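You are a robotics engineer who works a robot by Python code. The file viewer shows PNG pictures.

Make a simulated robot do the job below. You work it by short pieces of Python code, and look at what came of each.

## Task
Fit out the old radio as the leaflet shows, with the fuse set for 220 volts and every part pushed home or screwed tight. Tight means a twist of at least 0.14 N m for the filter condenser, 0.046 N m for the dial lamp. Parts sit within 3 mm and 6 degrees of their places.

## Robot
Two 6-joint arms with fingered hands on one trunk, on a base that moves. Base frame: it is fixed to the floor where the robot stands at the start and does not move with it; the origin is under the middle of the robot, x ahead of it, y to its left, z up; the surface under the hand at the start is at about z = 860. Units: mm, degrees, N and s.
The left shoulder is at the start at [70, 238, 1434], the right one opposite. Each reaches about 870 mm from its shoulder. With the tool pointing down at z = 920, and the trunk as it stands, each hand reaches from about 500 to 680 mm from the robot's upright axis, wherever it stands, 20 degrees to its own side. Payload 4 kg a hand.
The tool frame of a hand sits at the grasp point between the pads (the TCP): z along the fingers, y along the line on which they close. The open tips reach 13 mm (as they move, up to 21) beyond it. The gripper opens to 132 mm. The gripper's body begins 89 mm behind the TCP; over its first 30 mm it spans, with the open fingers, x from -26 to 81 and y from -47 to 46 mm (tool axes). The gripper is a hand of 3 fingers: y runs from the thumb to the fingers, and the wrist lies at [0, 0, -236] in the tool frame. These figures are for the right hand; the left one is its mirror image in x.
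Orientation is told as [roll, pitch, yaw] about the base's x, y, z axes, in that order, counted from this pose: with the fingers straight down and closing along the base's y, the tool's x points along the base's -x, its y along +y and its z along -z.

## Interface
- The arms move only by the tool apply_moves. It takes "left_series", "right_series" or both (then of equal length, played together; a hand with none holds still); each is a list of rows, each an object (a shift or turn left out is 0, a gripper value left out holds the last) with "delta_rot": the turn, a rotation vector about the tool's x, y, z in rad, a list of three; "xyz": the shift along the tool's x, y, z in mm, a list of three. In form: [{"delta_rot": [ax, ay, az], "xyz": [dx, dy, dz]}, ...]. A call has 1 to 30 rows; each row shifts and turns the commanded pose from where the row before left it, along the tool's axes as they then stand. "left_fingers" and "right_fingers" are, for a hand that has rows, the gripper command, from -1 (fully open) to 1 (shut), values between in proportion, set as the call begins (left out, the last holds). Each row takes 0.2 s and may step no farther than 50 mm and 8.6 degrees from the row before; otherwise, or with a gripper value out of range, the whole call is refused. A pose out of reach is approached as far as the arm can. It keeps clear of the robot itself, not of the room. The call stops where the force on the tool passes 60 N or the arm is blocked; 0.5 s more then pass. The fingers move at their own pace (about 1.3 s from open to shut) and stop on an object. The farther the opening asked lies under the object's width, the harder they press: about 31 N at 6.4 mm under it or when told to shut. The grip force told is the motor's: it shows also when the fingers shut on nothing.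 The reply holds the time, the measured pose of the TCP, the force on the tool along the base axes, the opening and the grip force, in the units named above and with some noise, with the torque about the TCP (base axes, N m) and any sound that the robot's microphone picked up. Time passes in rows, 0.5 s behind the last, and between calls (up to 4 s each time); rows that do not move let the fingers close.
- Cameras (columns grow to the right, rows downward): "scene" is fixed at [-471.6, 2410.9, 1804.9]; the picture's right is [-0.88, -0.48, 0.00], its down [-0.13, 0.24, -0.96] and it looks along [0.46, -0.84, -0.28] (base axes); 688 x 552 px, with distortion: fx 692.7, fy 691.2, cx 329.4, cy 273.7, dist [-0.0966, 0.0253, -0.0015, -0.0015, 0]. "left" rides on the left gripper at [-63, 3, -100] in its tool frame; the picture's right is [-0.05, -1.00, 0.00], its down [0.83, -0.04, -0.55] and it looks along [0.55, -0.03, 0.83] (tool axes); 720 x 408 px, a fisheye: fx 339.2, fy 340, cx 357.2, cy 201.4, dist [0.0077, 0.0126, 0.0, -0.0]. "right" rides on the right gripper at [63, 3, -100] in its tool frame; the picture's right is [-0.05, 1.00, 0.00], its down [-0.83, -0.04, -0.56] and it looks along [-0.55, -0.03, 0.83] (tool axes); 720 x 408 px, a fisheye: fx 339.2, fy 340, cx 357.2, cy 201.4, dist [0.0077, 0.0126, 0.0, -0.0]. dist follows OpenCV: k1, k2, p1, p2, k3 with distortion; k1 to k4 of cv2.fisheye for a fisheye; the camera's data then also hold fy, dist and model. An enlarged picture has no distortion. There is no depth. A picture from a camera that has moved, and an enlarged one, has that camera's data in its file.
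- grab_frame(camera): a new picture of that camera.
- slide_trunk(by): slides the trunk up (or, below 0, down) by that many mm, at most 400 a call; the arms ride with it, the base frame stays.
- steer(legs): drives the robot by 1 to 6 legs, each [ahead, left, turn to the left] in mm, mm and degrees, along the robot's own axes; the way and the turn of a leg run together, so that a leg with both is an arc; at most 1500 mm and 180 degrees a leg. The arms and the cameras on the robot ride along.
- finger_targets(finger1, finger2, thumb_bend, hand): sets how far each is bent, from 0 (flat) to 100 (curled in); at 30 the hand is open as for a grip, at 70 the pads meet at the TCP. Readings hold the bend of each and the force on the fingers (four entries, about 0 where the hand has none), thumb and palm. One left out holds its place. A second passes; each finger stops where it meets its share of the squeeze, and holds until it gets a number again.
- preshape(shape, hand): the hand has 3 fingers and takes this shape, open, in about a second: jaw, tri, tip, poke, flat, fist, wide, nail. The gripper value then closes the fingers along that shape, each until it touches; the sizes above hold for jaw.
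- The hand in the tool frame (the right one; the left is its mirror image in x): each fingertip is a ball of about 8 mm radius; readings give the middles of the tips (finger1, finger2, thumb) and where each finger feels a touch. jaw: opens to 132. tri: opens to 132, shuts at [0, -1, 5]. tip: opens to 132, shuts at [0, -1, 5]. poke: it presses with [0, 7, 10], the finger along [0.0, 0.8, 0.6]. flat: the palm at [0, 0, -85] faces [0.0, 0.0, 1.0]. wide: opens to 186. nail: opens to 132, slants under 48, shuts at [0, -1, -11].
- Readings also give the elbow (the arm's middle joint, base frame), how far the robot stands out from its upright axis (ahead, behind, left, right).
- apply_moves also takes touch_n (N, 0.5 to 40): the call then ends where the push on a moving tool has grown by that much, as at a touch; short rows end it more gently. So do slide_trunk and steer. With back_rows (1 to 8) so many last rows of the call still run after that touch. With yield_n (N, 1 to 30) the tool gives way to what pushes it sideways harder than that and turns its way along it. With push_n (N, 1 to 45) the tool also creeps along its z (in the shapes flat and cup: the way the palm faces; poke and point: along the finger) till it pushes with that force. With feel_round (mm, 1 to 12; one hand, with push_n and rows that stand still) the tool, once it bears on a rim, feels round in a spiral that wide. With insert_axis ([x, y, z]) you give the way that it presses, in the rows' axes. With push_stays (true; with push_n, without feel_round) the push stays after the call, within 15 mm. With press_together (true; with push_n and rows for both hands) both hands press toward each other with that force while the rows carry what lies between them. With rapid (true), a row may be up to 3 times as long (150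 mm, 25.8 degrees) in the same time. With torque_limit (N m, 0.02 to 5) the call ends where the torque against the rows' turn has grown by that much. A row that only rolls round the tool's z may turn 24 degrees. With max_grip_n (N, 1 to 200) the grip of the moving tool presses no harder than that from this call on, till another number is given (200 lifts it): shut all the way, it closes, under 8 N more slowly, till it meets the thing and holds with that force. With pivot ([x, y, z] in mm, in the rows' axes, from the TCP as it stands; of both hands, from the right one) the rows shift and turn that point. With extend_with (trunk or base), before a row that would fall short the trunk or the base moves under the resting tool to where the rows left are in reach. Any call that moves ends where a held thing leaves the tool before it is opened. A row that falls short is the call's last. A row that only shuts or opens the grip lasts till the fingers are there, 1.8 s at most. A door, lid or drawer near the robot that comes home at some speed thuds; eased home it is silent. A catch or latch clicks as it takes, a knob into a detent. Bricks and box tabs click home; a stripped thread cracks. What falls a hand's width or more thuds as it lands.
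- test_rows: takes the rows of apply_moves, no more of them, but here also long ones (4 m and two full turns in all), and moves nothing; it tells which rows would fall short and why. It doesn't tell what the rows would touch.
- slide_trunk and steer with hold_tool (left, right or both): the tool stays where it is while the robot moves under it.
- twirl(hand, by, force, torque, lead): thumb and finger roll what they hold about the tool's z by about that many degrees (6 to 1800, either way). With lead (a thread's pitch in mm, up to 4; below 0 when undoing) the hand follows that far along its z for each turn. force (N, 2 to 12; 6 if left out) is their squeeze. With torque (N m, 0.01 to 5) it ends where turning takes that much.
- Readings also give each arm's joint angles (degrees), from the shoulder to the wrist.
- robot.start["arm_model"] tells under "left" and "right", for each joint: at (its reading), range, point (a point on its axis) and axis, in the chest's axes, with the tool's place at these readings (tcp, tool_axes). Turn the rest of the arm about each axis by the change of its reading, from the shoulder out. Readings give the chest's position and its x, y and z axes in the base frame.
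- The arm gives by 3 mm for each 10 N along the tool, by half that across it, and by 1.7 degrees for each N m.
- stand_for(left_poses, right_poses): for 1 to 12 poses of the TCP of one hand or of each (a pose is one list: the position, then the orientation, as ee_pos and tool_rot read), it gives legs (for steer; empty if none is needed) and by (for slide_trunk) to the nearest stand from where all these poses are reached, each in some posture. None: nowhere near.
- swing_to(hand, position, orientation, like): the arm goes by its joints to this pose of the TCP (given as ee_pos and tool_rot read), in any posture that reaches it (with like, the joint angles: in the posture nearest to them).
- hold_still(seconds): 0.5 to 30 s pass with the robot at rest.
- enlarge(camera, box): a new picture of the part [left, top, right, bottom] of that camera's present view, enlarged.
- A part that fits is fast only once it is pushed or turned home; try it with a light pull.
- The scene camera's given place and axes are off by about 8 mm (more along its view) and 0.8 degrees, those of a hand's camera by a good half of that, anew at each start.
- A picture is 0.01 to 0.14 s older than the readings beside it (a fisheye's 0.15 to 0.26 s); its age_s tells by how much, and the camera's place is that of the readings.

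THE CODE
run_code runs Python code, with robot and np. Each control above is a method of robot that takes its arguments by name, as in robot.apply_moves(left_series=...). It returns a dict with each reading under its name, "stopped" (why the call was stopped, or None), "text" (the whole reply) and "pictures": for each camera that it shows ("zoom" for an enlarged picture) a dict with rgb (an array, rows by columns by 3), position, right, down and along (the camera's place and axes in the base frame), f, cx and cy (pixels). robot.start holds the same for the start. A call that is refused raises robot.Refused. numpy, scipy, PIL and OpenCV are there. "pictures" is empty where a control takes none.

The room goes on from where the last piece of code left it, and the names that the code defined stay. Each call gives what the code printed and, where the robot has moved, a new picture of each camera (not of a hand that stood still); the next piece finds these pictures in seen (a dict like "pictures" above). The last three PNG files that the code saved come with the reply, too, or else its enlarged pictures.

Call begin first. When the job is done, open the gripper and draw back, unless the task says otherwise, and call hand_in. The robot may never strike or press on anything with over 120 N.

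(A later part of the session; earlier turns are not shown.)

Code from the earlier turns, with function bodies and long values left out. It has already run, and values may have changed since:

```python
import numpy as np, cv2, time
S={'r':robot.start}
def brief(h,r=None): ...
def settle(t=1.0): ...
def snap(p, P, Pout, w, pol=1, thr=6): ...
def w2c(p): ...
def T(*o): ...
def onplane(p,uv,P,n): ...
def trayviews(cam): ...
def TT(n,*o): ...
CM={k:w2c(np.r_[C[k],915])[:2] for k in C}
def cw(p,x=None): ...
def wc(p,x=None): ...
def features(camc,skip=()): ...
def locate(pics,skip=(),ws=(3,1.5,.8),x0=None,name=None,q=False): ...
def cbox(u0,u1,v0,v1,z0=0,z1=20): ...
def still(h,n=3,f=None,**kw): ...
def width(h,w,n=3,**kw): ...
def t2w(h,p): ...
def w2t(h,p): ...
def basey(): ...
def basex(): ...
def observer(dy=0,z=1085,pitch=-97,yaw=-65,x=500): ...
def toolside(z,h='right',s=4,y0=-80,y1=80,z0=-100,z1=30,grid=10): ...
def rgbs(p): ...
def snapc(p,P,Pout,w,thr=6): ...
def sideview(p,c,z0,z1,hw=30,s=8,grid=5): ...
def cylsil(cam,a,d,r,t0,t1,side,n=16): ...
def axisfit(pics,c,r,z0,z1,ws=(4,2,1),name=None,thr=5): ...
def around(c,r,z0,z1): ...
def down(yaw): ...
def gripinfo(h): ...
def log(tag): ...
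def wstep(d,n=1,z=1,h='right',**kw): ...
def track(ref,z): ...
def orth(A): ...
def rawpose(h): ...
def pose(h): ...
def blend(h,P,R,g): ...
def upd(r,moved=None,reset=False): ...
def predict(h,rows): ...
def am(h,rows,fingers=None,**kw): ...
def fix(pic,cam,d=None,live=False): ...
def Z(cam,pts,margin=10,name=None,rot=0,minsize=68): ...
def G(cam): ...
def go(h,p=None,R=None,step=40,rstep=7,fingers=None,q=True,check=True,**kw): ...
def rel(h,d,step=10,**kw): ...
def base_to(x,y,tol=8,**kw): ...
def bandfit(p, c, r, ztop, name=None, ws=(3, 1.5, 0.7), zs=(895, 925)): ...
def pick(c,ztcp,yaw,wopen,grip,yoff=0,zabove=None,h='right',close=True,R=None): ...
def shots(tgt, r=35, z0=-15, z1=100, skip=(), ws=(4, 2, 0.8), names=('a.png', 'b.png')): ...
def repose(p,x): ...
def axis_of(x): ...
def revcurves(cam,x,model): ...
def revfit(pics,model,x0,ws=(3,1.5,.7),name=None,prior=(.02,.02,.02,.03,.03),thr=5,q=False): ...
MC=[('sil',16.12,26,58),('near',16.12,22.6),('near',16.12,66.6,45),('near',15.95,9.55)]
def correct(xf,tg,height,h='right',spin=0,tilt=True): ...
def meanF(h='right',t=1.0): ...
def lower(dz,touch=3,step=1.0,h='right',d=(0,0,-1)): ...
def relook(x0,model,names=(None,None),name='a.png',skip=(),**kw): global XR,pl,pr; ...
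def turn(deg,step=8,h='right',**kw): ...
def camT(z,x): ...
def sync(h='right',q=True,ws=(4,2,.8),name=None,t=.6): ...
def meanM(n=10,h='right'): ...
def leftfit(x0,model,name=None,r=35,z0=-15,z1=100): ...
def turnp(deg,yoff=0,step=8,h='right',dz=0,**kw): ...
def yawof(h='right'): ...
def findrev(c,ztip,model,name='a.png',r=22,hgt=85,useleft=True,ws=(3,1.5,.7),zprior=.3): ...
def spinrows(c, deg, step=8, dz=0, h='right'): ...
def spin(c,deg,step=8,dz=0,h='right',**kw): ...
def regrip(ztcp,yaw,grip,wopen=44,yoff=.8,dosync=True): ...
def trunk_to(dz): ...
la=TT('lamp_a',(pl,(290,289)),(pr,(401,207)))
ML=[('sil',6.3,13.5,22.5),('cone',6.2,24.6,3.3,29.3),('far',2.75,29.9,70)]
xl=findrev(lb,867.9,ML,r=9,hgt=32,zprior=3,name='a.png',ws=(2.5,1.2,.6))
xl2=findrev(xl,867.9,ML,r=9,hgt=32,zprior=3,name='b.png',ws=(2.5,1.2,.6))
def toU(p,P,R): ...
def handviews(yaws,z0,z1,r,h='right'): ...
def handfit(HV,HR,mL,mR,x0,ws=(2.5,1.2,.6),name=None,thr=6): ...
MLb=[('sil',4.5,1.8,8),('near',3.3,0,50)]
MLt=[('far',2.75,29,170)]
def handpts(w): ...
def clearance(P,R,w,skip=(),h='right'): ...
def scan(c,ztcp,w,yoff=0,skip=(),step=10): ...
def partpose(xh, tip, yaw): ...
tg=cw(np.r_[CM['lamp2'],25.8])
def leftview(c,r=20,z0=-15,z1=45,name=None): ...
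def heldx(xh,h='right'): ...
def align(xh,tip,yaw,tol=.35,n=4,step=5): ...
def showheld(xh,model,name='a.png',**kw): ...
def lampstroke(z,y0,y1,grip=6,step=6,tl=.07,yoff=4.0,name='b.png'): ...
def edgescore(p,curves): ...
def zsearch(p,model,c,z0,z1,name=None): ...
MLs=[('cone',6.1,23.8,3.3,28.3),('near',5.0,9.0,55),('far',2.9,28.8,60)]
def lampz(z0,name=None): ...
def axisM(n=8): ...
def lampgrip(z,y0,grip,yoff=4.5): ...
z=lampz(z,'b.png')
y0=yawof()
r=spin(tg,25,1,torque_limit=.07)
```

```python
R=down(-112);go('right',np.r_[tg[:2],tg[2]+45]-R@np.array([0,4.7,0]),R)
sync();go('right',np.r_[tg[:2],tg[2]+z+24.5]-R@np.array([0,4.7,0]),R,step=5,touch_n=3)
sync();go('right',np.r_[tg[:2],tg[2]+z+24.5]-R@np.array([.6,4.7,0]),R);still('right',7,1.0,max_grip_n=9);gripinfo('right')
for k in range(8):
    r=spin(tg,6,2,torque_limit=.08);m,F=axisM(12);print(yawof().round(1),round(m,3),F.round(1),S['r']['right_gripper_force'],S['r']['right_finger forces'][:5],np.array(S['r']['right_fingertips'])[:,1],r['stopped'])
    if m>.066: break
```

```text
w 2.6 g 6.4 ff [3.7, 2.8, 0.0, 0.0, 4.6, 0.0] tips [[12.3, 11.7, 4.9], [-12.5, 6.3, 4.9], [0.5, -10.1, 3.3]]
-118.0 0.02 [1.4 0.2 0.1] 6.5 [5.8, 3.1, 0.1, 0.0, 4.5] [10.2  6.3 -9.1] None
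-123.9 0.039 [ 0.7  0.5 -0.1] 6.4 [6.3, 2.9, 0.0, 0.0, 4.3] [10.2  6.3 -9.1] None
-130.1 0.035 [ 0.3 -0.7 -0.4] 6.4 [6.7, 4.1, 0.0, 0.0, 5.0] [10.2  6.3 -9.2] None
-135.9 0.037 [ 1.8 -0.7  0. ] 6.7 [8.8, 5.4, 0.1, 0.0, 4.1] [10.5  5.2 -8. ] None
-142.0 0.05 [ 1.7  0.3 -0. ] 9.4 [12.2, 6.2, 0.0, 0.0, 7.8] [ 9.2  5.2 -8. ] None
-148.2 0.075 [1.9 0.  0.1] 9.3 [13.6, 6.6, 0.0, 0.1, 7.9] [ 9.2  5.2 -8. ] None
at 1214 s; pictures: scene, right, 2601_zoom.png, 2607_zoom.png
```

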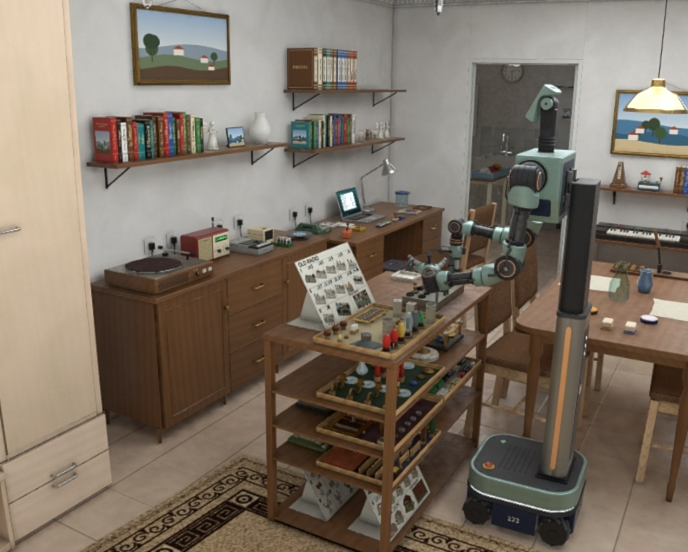

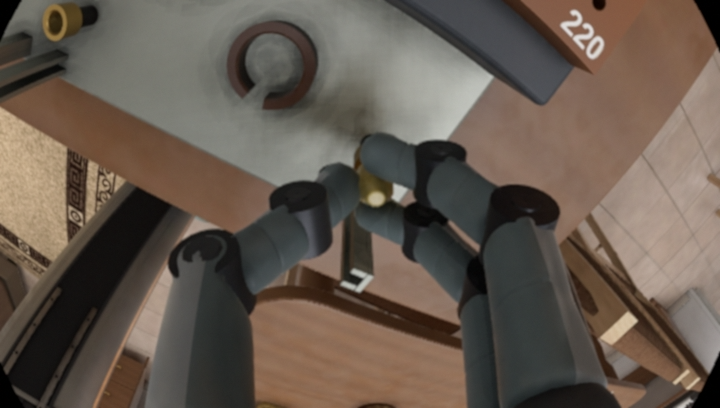

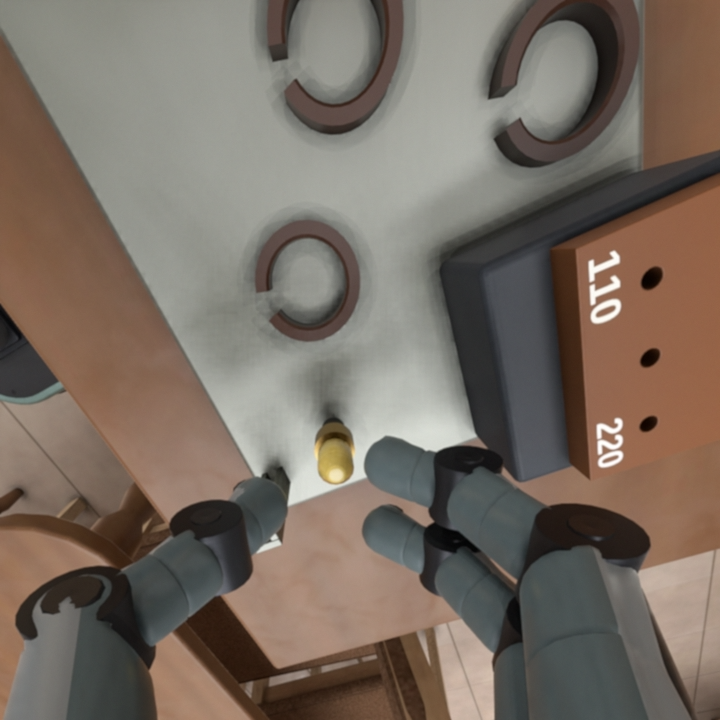

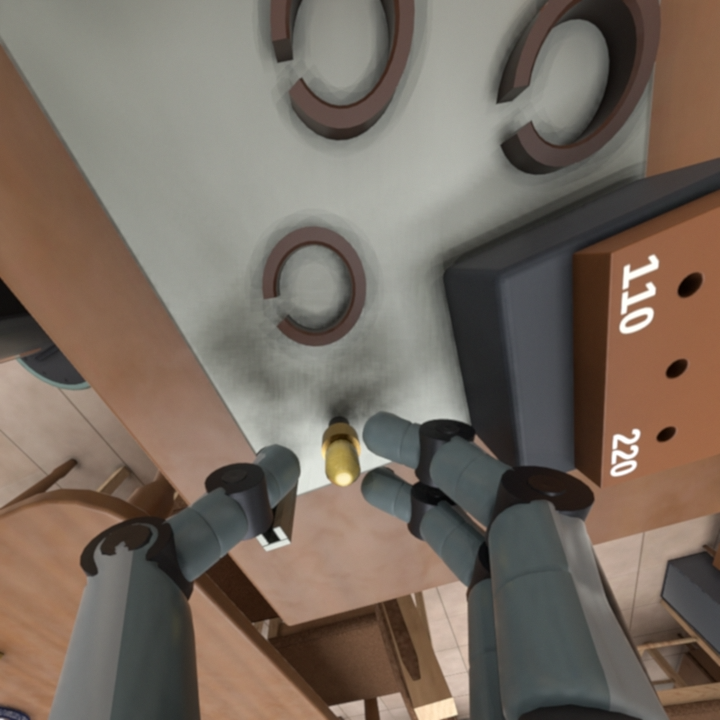

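```python
width('right',22,3);settle(.5);print(lampz(z));rel('right',[0,0,60])
def travel(yaw=None,z=1080): go('right',[basex()+555,basey()-310,z],down(yawof() if yaw is None else yaw))
travel(-180)
base_to(0,545);trunk_to(-30)
width('right',26)
go('right',[la[0],la[1]+3.5,960],down(-180));go('right',[la[0],la[1]+3.5,915],down(-180),step=10);settle()
xl=findrev(la,867.9,ML,r=9,hgt=32,zprior=3,name='a.png',ws=(2.5,1.2,.6));print(w2t('right',xl[:3]+[0,0,30]))
pick(xl,891.7,-180,None,6,4.2,close=False)
xl2=findrev(xl,867.9,ML,r=9,hgt=32,zprior=3,name='b.png',ws=(2.5,1.2,.6));print(w2t('right',xl2[:3]+[0,0,30]))
```

```text
-8.549999999999514
base [4.5, 548.7, 0.1]
fit [639.138 248.995 867.907  -0.001  -0.001] inl 58/70
[-0.568  3.194 17.279]
fit [640.397 248.22  867.906   0.     -0.   ] inl 65/72
[ 1.05   4.84  -6.033]
at 1236 s; pictures: scene, right, left, a.png, b.png
```

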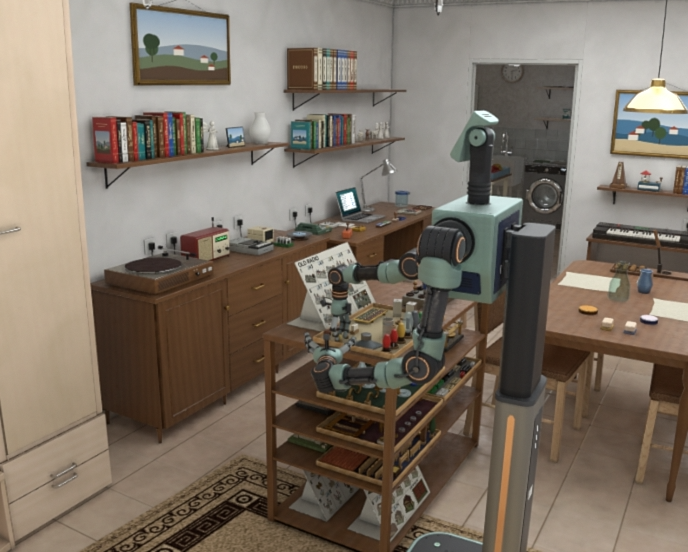

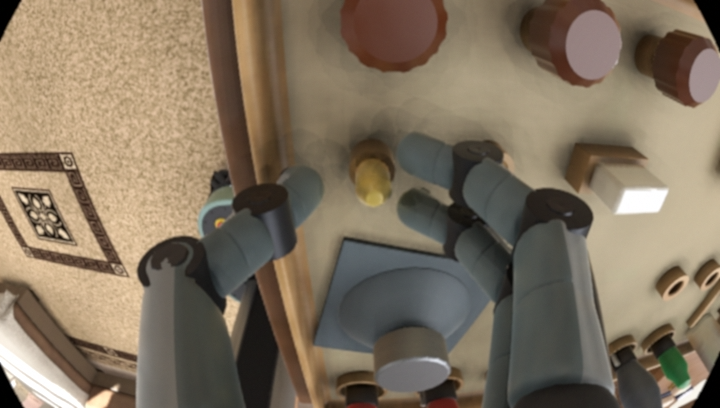

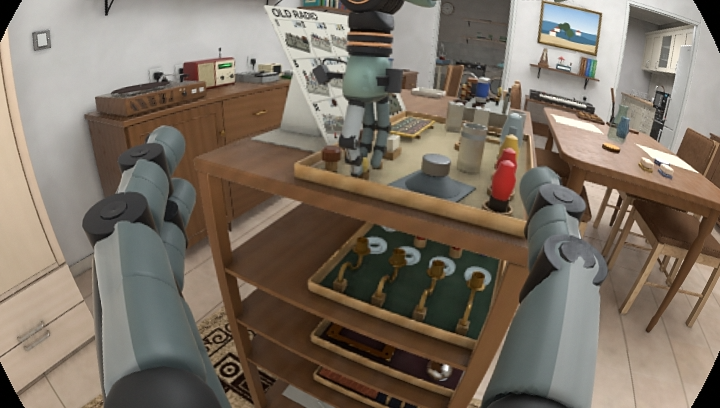

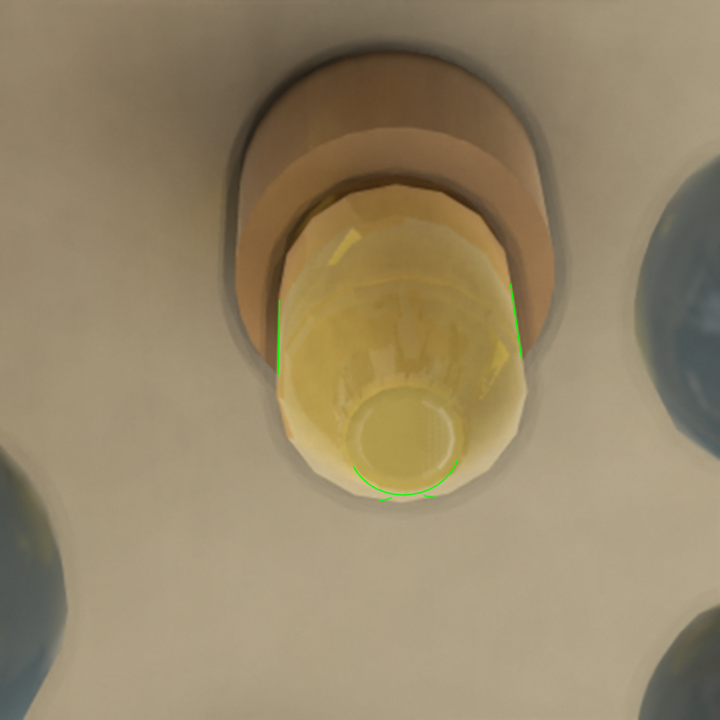

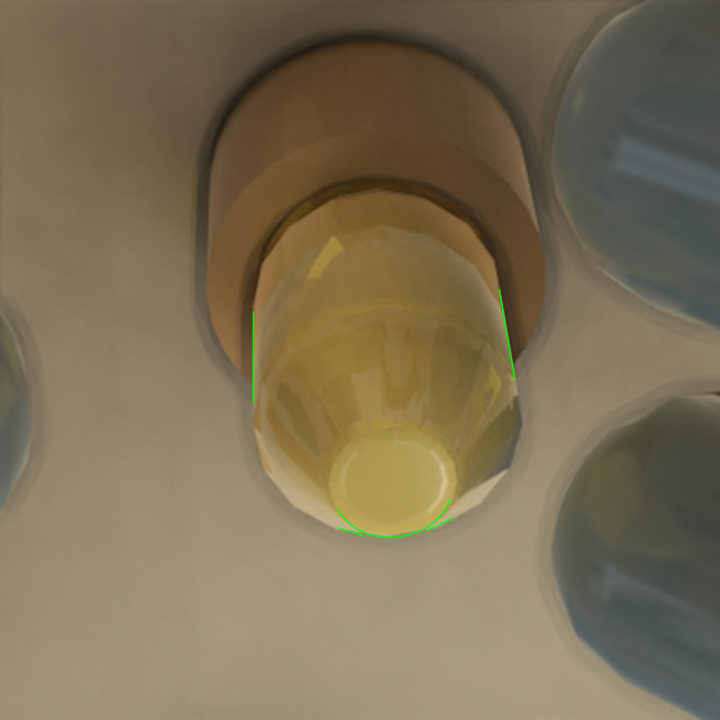

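```python
still('right',8,1.0,max_grip_n=6);still('right',4);gripinfo('right')
rel('right',[0,0,16],step=2);rel('right',[0,0,70],step=10)
go('right',[620,300,1050],down(-180))
HV,HR=handviews([-240,-180,-135,-90,-45,0,60],-32,12,20);gripinfo('right')
xh=handfit(HV,HR,MLb,MLt,[0,4,-24,0,1],name='a.png')
```

```text
w 2.5 g 6.2 ff [3.1, 2.7, 0.0, 0.0, 5.3, 0.0] tips [[11.9, 10.2, 5.5], [-11.8, 8.4, 4.2], [-0.6, -9.0, 4.0]]
w 2.2 g 6.6 ff [4.0, 3.5, 0.0, 0.0, 5.1, 0.0] tips [[11.2, 9.9, 5.3], [-12.3, 9.8, 5.0], [-0.3, -8.0, 4.1]]
in hand (U frame) [  0.082   4.815 -24.795  -0.402   2.32 ] cam offset [-2.327  1.396 -1.495] med 0.08
at 1261 s; pictures: scene, right, a.png
```

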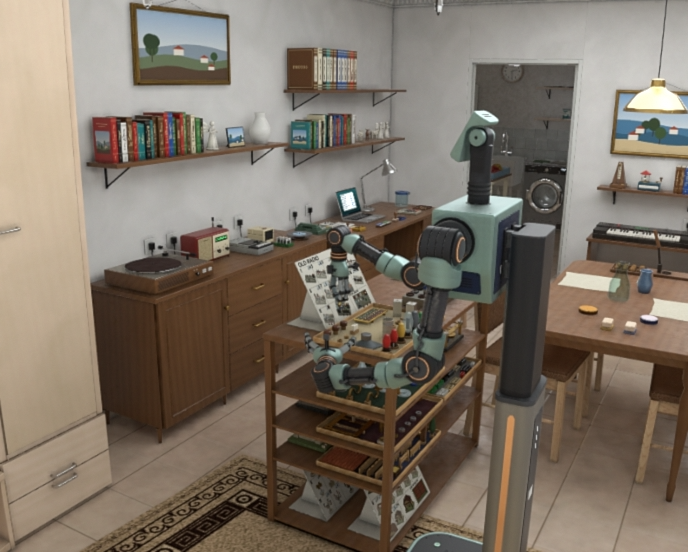

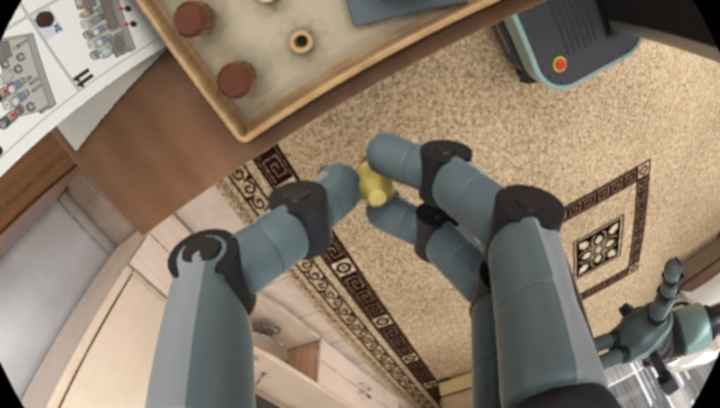

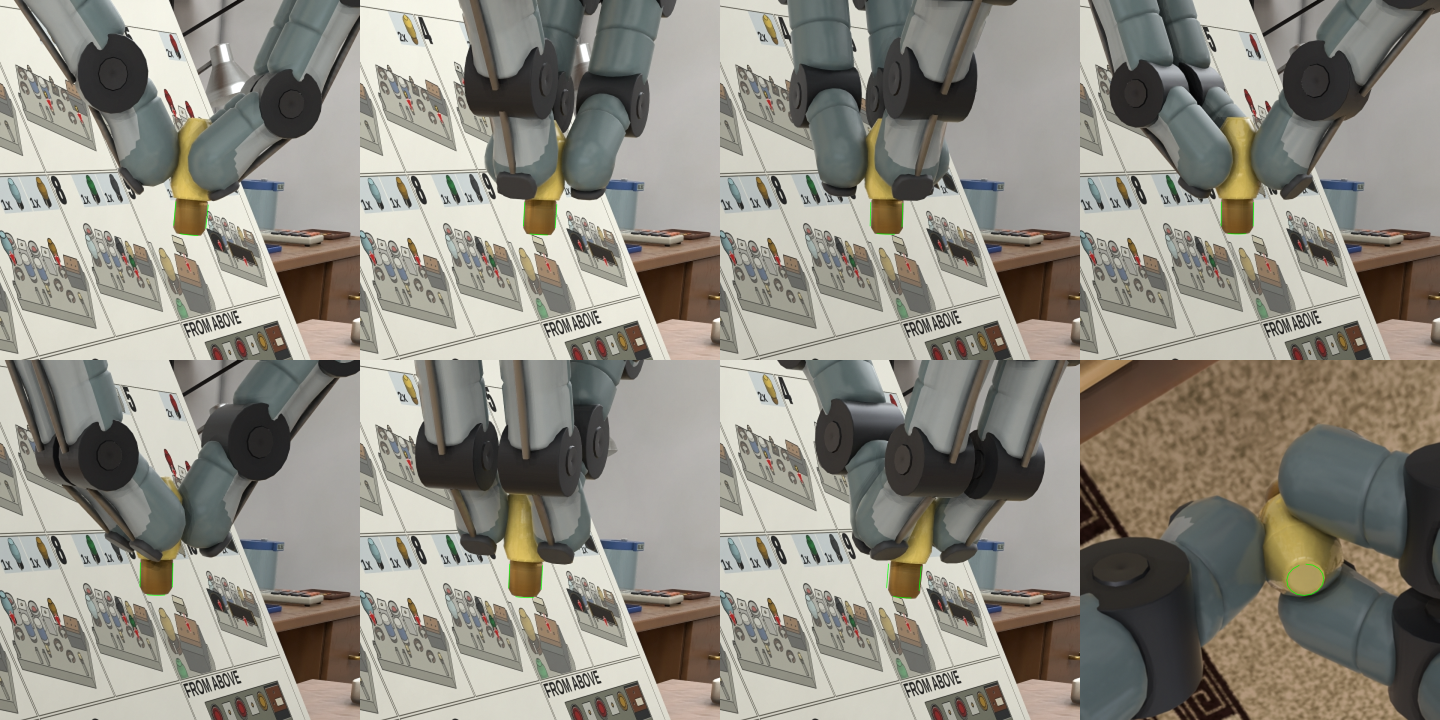

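```python
features0=features
EXTRA={}
def features(camc,skip=()):
    out=features0(camc,skip)
    for k,(x,m) in EXTRA.items():
        for P,Po in revcurves(camc,x,m): out.append((k+'*',P,Po,None))
    return out
EXTRA['cond1']=(np.r_[CM['cond1'],10.9-8.3,0,0],MC[:3]);EXTRA['cond2']=(np.r_[CM['cond2'],10.9-8.4,0,0],MC[:3])
snap0=snap
def snap(p,P,Po,w,pol=1,thr=6): return snapc(p,P,Po,w,thr) if pol is None else snap0(p,P,Po,w,pol,thr)
SKIP={'cond1','cond2','lamp2'}
turn(yawof()+162,step=15);go('right',[560,230,1000],down(-162));trunk_to(50)
base_to(0,-140)
tg=cw(np.r_[CM['lamp1'],25.8])
go('right',*partpose(xh,tg+[0,0,100],-162));sync(q=False)
print([clearance(*partpose(xh,tg+[0,0,h_],-162),5) for h_ in (60,30,10,-3)])
go('right',*partpose(xh,tg+[0,0,45],-162),step=10);sync(q=False)
go('right',*partpose(xh,tg+[0,0,10],-162),step=5,touch_n=3);sync(q=False,name='a.png')
showheld(xh,MLb+MLt,'b.png');
```

```text
base [-1.3, -133.6, -0.5]
chassis offset [-0.856 -1.193  0.598  0.066  0.021 -0.163] inliers 393/436 {'red2': 22, 'grey': 83, 'green': 51, 'blue': 17, 'p1': 20, 'p2': 22, 'p3': 24, 'cond1*': 29, 'cond2*': 35, 'amber': 26, 'h110': 16, 'hC': 16, 'h220': 16, 'h130': 16}
[(22.5, 'cond2'), (11.1, 'cond2'), (10.1, 'cond2'), (7.4, 'post3')]
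chassis offset [-1.026  0.511 -0.54  -0.042  0.227  0.065] inliers 375/417 {'red2': 35, 'grey': 80, 'green': 56, 'p1': 13, 'p2': 24, 'cond1*': 41, 'cond2*': 41, 'amber': 15, 'h110': 16, 'hC': 16, 'h220': 13, 'h130': 8, 'p4': 17}
chassis offset [ 0.808 -0.889 -0.969 -0.02  -0.044 -0.015] inliers 320/395 {'red2': 45, 'grey': 44, 'green': 49, 'p2': 14, 'cond1*': 60, 'cond2*': 46, 'amber': 10, 'h110': 12, 'hC': 11, 'h220': 11, 'h130': 15}
held-target [-0.945  0.601 11.268] [0.07  0.108]
at 1281 s; pictures: scene, right, left, a.png, b.png
```

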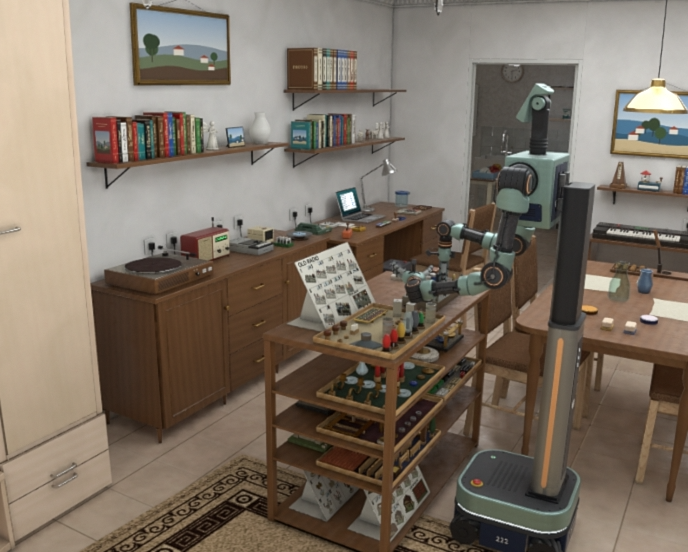

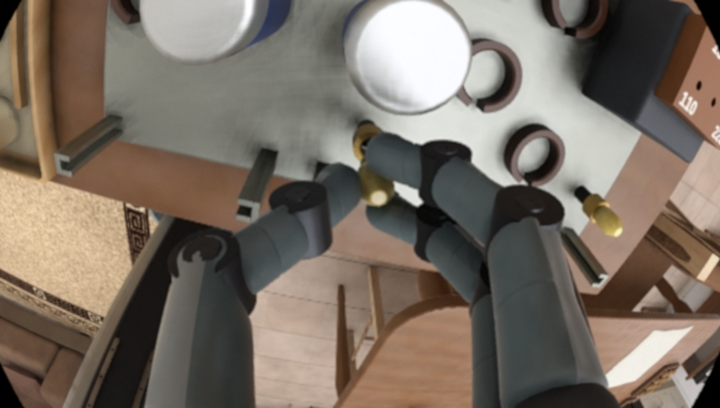

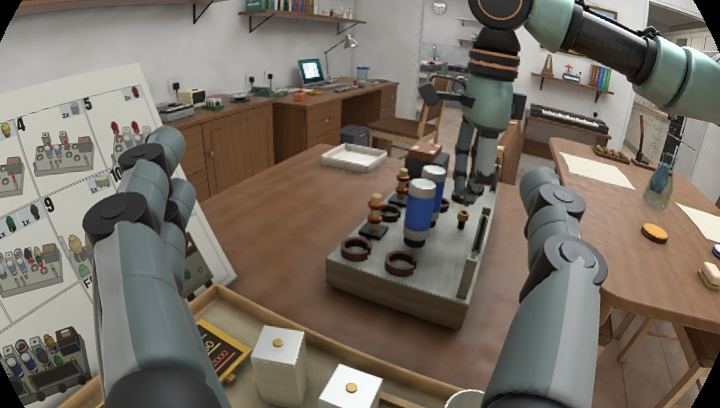

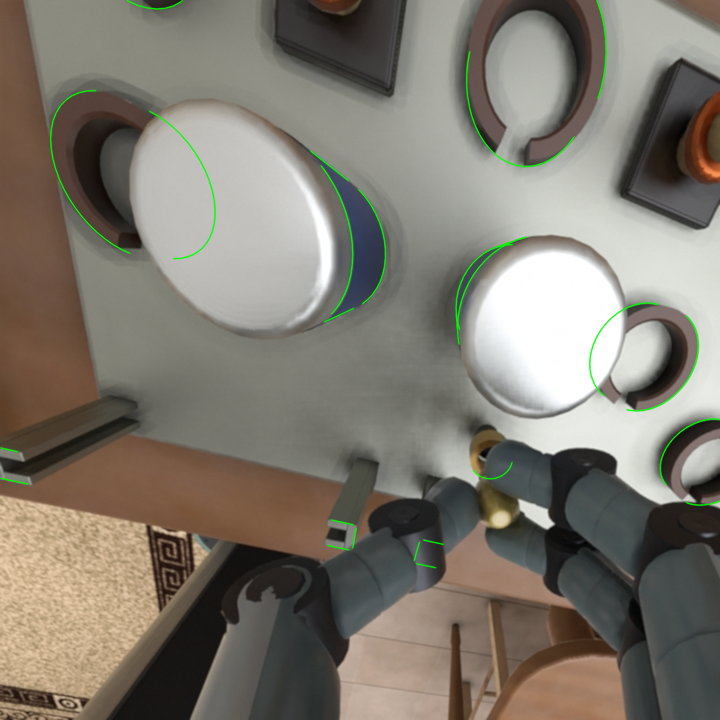

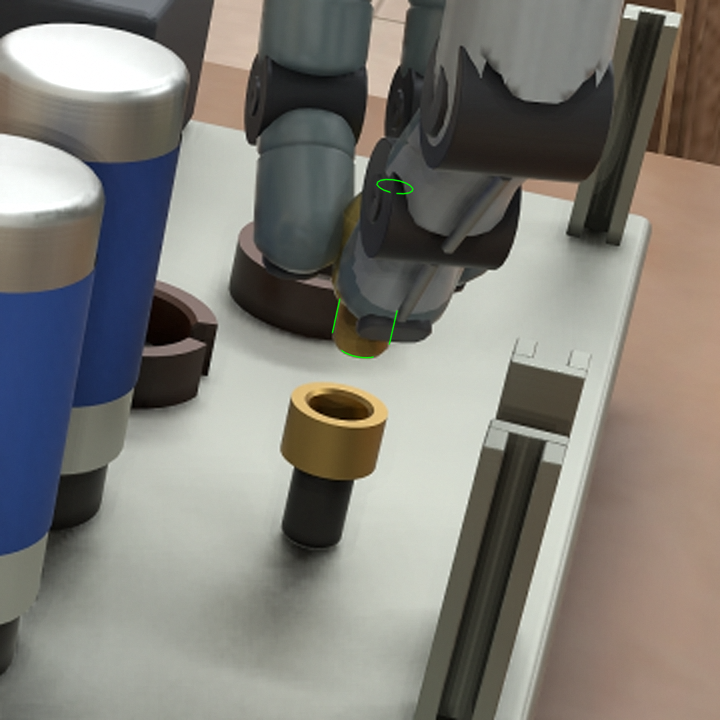

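```python
align(xh,tg+[0,0,2.5],-162)
r=lower(7,2,.7);r=still('right',5,push_n=1.5);print(meanF());sync();showheld(xh,MLb+MLt,'a.png');gripinfo('right')
dz0=heldx(xh)[2]-tg[2]
if dz0<-2.3:
    r=spin(tg,50,5,push_n=1.5,torque_limit=.06);brief('right');sync();print(heldx(xh)[:3]-tg,clearance(*pose('right'),5))
    for k in range(5):
        rel('right',[0,0,.6]);F=meanF();print('pull',F)
        if F[2]<-1.5: break
    rel('right',[0,0,-.6*k]);print(meanF())
```

```text
aligned [-0.535  0.364 -0.627] [-0.088 -0.671] 3
moved [-1.163  0.936 -4.913] F [0.3, 0.4, -2.0] stop stopped in row 8 (right hand): the force on the tool changed by as much as was asked; the commanded pose now lies on the row's line, as far along as the tool got
right pos [474.3, -426.4, 951.5] rot [1.7, 0.7, -162.1] F [0.3, 0.4, -2.0] M [0.0, 0.01, 0.04] w 2.2 g 5.9 stop: stopped in row 8 (right hand): the force on the tool changed by as much as was asked; the commanded pose now lies on the row's line, as far along as the tool got
   >> right joints allow a turn about the tool's z of: [100.0, -240.0] | stopped in row 8 (right hand): the force on the tool changed by as much as was asked; the commanded pose now lies on the row's line, as far along as the tool got
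[-0.96 -0.01  2.95]
held-target [-0.142  0.138 -3.476] [-0.167 -0.613]
w 2.2 g 5.8 ff [4.9, 5.2, 0.1, 0.0, 5.6, 0.0] tips [[11.2, 9.9, 5.3], [-12.3, 9.8, 5.0], [-0.6, -8.3, 2.4]]
right pos [479.1, -427.8, 950.6] rot [2.2, 0.9, 148.0] F [1.9, -0.7, 2.3] M [-0.02, -0.02, 0.03] w 2.1 g 5.8 stop: None
   >> right joints allow a turn about the tool's z of: [50.0, -290.0]
[-0.21   0.267 -3.682] (4.6, 'cond1')
pull [ 0.33 -0.73 -0.84]
pull [-0.44 -0.69 -0.83]
pull [ 0.26 -0.58 -0.75]
pull [-0.23 -0.46 -3.37]
[-0.97 -0.05  0.09]
at 1303 s; pictures: scene, right, a.png
```

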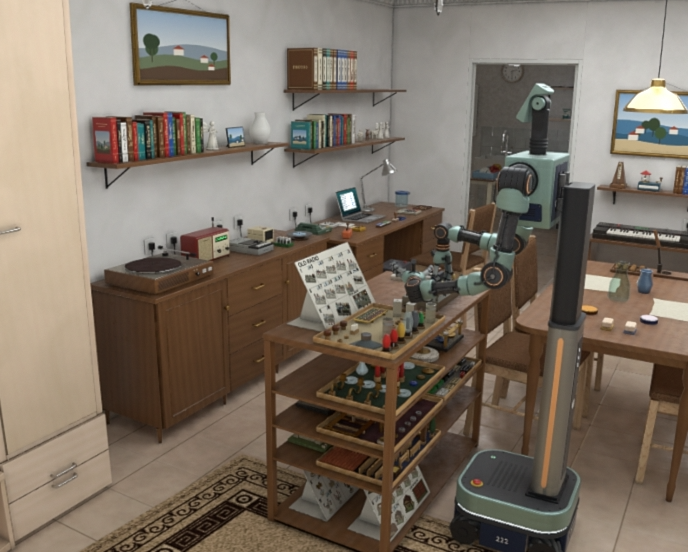

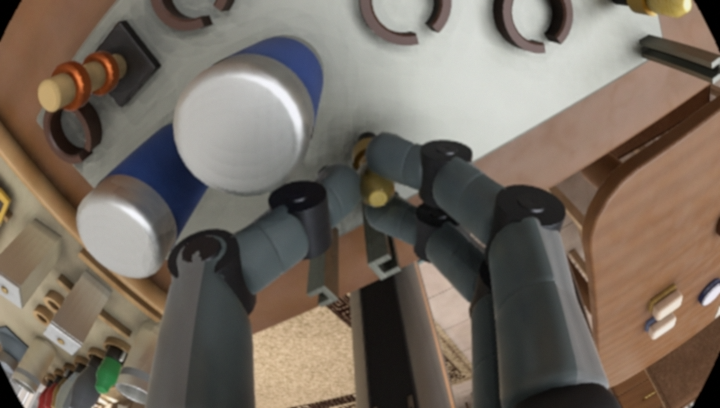

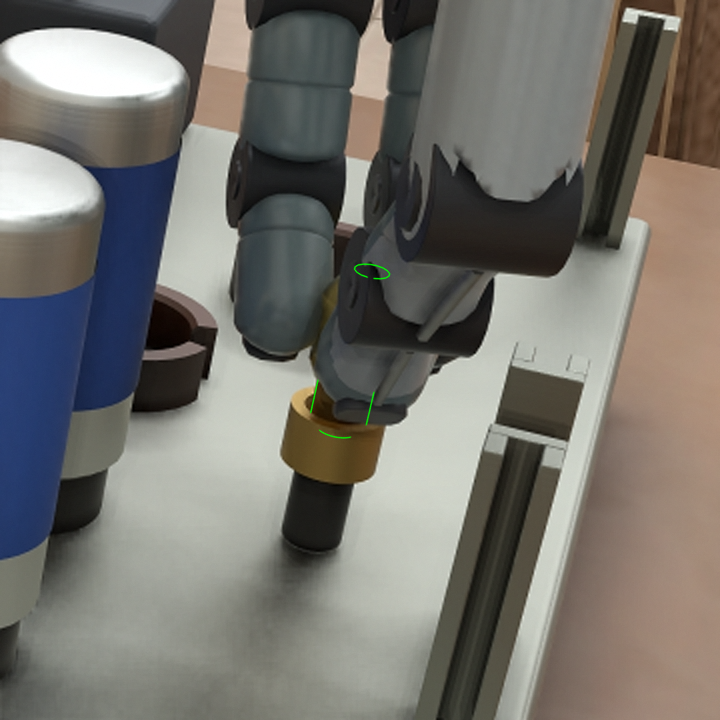

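```python
spin(tg,-0.01,1);width('right',18,2);settle(.5);z=lampz(-3.7,'a.png');print(z)
def lampstroke(z,y0,y1,grip=6,step=6,tl=.05,yoff=4.5,name='b.png'):
    spin(tg,yawof()-y0,8);sync();R=down(y0);go('right',np.r_[tg[:2],tg[2]+z+24.5]-R@np.array([0,yoff,0]),R)
    still('right',5,1.0,max_grip_n=grip);F=meanF(t=.5);tips=np.array(S['r']['right_fingertips'])[:,1];Ft=F@pose('right')[1]
    r=spin(tg,y0-y1,step,push_n=1.2,torque_limit=tl)
    print('Ftool',Ft.round(1),'tips',tips,'end',r['right_force'],r['right_moment'],r['right_gripper_force'],r['stopped'],end=' ')
    if r['stopped']: print();return z,r
    width('right',18,2);settle(.5)
    zm=zsearch(leftview(tg,r=12,z0=-5,z1=30),MLs,tg,z-1.2,z+.7,name);print('z',zm.round(2));return zm if abs(zm-(z-.22))<.35 else z-.22,r
for k in range(8):
    z,r=lampstroke(z,-160,-208)
    if r['stopped']: break
```

```text
-3.100000000000013
Ftool [-0.3  0.1  0. ] tips [10.   7.5 -8.6] end [-0.9, 2.7, 1.0] [0.01, 0.02, -0.01] 6.2 None z -3.6
Ftool [ 0.2  0.1 -0.3] tips [10.1  9.1 -9.6] end [-0.3, 2.0, 0.1] [-0.01, 0.0, 0.0] 4.2 None z -3.85
Ftool [-0.5 -0.8  0. ] tips [10.9  8.9 -8.3] end [-1.0, 1.5, 0.7] [0.0, 0.0, 0.03] 6.2 None z -4.0
Ftool [0.5 1.1 0.1] tips [ 7.6 11.2 -9.4] end [0.7, -1.6, 2.0] [-0.05, -0.03, 0.02] 6.0 None z -4.0
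Ftool [-0.1  0.8 -0.2] tips [ 10.2   7.9 -10.2] end [-0.4, -0.5, 1.1] [-0.03, 0.04, 0.02] 5.2 None z -4.45
Ftool [ 0.  -1.   0.2] tips [11.3 11.3 -9.7] end [-1.7, 2.9, 0.3] [0.01, 0.03, 0.01] 6.1 None z -4.65
Ftool [-0.1 -0.1 -0.2] tips [ 9.  10.2 -8.6] end [1.4, -0.7, 3.2] [-0.02, -0.02, 0.03] 6.1 None z -5.0
Ftool [ 0.5  1.  -0.3] tips [  7.9   9.4 -10. ] end [-0.1, -0.2, 1.2] [-0.01, 0.05, 0.04] 5.8 None z -4.95
at 1380 s; pictures: scene, right, a.png, b.png
```

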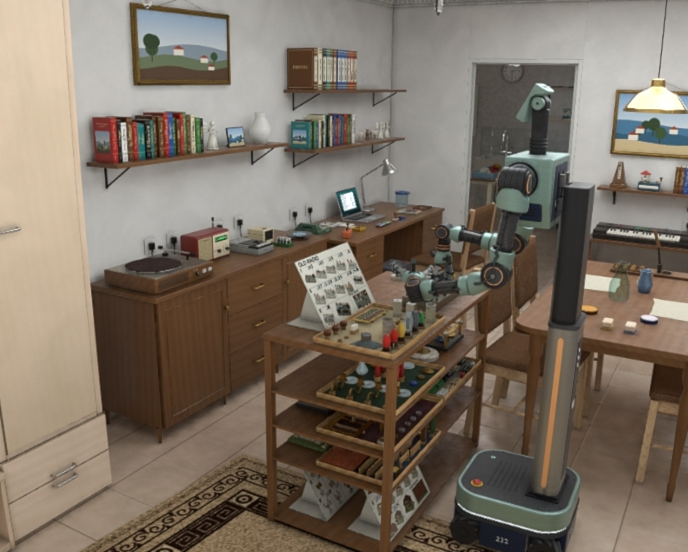

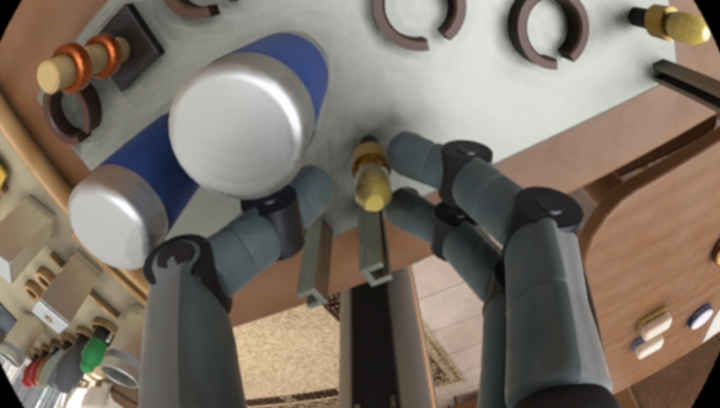

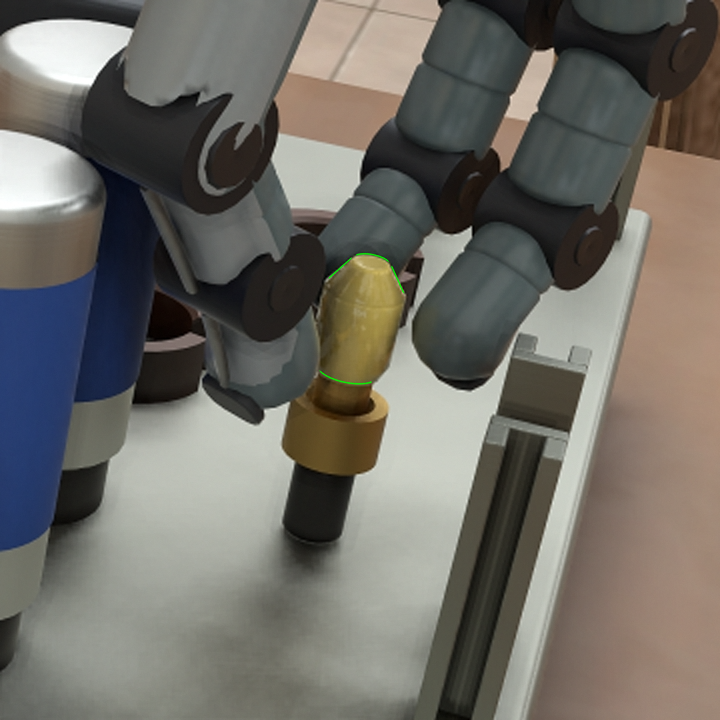

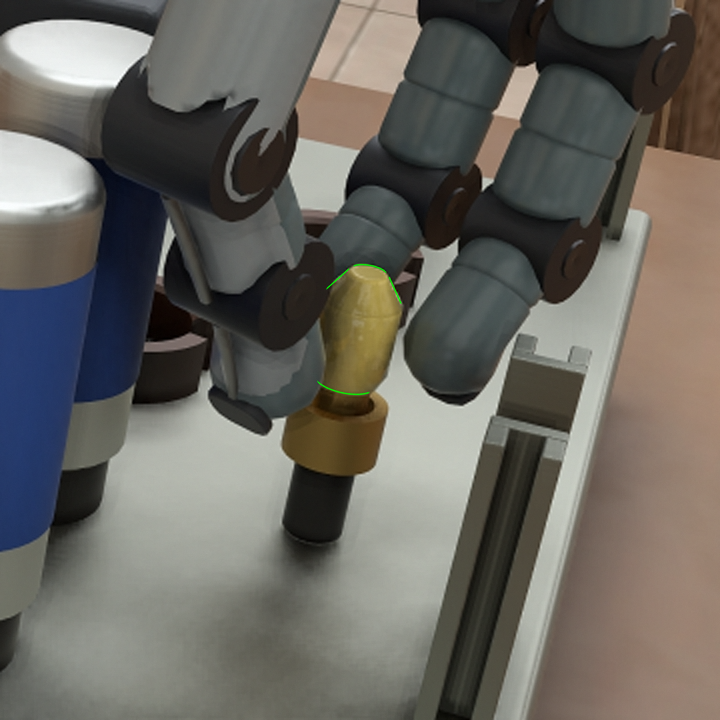

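```python
for k in range(18):
    z,r=lampstroke(z,-160,-208,step=6 if z>-7.7 else 3)
    if r['stopped'] or z<-8.25: break
```

```text
Ftool [-0.7  1.1  0. ] tips [10.4  7.1 -9.8] end [-3.3, -0.8, 0.4] [-0.01, 0.06, 0.02] 6.3 None z -5.35
Ftool [0.6 1.5 0.1] tips [ 8.5 11.9 -8.5] end [0.9, -1.5, 2.1] [-0.04, 0.02, 0.01] 6.3 None z -5.25
Ftool [-0.6  1.3  0.1] tips [ 8.3 10.4 -9.1] end [-0.3, -1.7, 0.6] [-0.02, 0.03, 0.0] 5.7 None z -6.0
Ftool [-0.4  2.3  0.3] tips [ 8.3  9.  -8.8] end [-3.0, -2.9, 2.0] [-0.04, 0.03, 0.04] 5.2 None z -5.92
Ftool [-0.  -1.3 -0.1] tips [ 9.7  9.9 -9. ] end [0.5, 1.6, 2.0] [0.03, -0.02, 0.01] 5.9 None z -6.12
Ftool [ 0.5 -0.4  0.4] tips [10.9  9.6 -8.9] end [-0.5, 2.0, 1.9] [0.0, 0.04, 0.05] 5.8 None z -6.62
Ftool [-0.3  0.7 -0.4] tips [ 9.8  8.6 -8. ] end [-1.3, 0.5, 0.5] [0.01, 0.0, -0.01] 5.8 None z -6.47
Ftool [-0.1 -0.4  0.2] tips [ 9.6 10.7 -8.9] end [1.3, -0.7, -0.2] [-0.02, -0.03, 0.03] 4.0 None z -6.74
Ftool [-0.5  1.2 -0.1] tips [11.3  8.8 -9.7] end [-2.0, 0.8, 1.1] [0.03, 0.02, 0.04] 4.8 None z -7.09
Ftool [-0.6  0.2  0.1] tips [10.7  8.  -8.7] end [-2.9, 1.0, 0.7] [0.0, 0.02, -0.01] 5.8 None z -7.44
Ftool [-0.6  1.3  0.3] tips [  8.8   9.  -10. ] end [-2.5, 0.5, 0.1] [0.01, 0.03, 0.01] 5.6 None z -7.39
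Ftool [0.1 2.2 0.3] tips [ 9.4  9.6 -9.9] end [0.5, -1.6, 2.2] [0.0, 0.01, 0.01] 6.2 None z -7.59
Ftool [-0.4  0.3  0.5] tips [10.9 10.  -9. ] end [-0.6, 0.7, 2.1] [-0.03, -0.01, 0.0] 5.2 None z -7.84
Ftool [-0.4  0.5 -0.1] tips [10.5  8.7 -9.2] end [-0.3, -0.3, 1.7] [0.01, -0.01, 0.03] 4.7 None z -8.09
Ftool [ 0.3  1.3 -0.2] tips [ 9.   9.8 -9.2] end [2.0, 0.8, 0.6] [-0.04, -0.03, 0.05] 6.0 stopped in row 14 (right hand): the torque grew by the amount asked; the commanded pose is now the measured one
at 1522 s; pictures: scene, right, b.png
```

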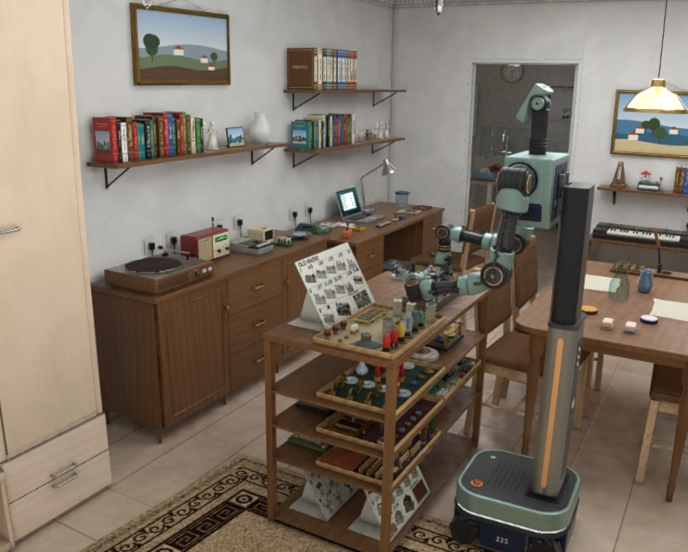

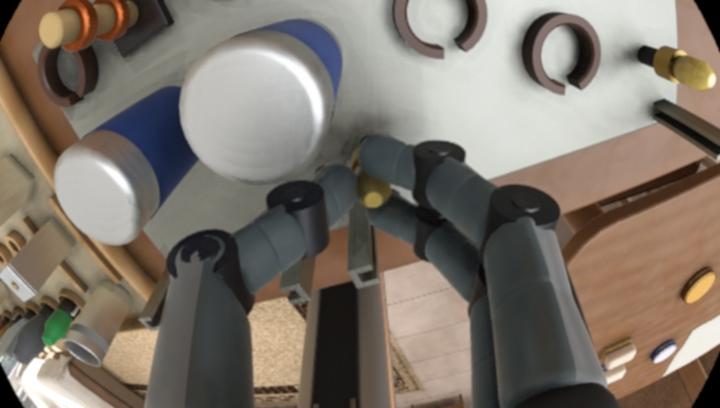

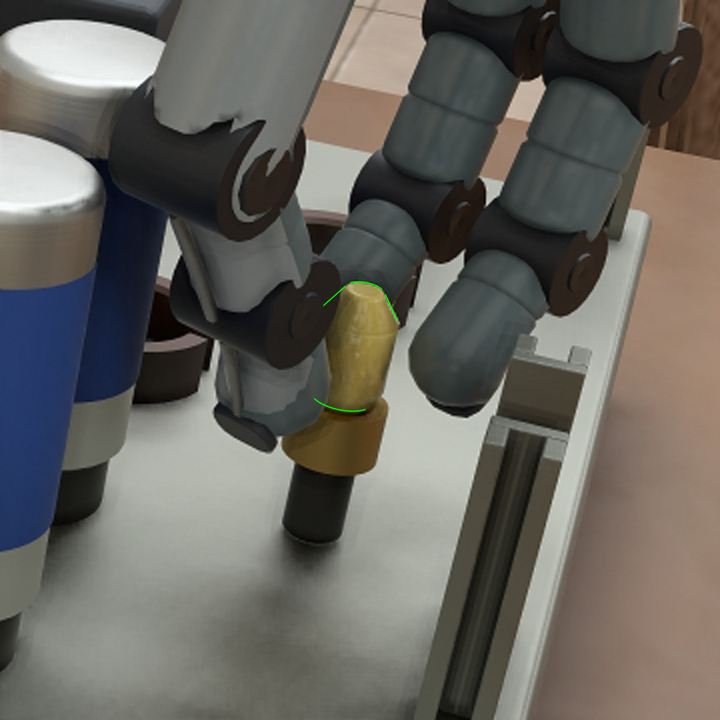

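```python
width('right',18,2);spin(tg,yawof()+161,8);z=-8.3
sync();R=down(-161);go('right',np.r_[tg[:2],tg[2]+z+24.5]-R@np.array([.5,4.7,0]),R);still('right',9,1.0,max_grip_n=10);gripinfo('right')
for k in range(9):
    r=spin(tg,5,2,torque_limit=.08);m,F=axisM(12);print(yawof().round(1),round(m,3),F.round(1),S['r']['right_gripper_force'],S['r']['right_finger forces'][:5],np.array(S['r']['right_fingertips'])[:,1],r['stopped'])
    if m>.068: break
print(axisM(12));brief('right',r)
```

```text
code38:21: RuntimeWarning: invalid value encountered in sqrt
  o=e*cs+side*f*np.sqrt(1-cs*cs)
Traceback (most recent call last):
  File "code53", line 7, in sync
    x=locate(wide,SKIP,ws,q=q,name=name)
  File "code34", line 39, in locate
    uv,n,ok,sc=snap(p,cw(P,x),cw(Po,x),w,pol,9)
               ~~~~^^^^^^^^^^^^^^^^^^^^^^^^^^^^
  File "code87", line 11, in snap
    def snap(p,P,Po,w,pol=1,thr=6): return snapc(p,P,Po,w,thr) if pol is None else snap0(p,P,Po,w,pol,thr)
                                           ~~~~~^^^^^^^^^^^^^^
  File "code38", line 9, in snapc
    ss=np.arange(-w*sc,w*sc+.01,0.5);pts=uv[:,None]+n[:,None]*ss[None,:,None]
ValueError: arange: cannot compute length
at 1525 s; pictures: scene, right, 3311_zoom.png, 3313_zoom.png
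```

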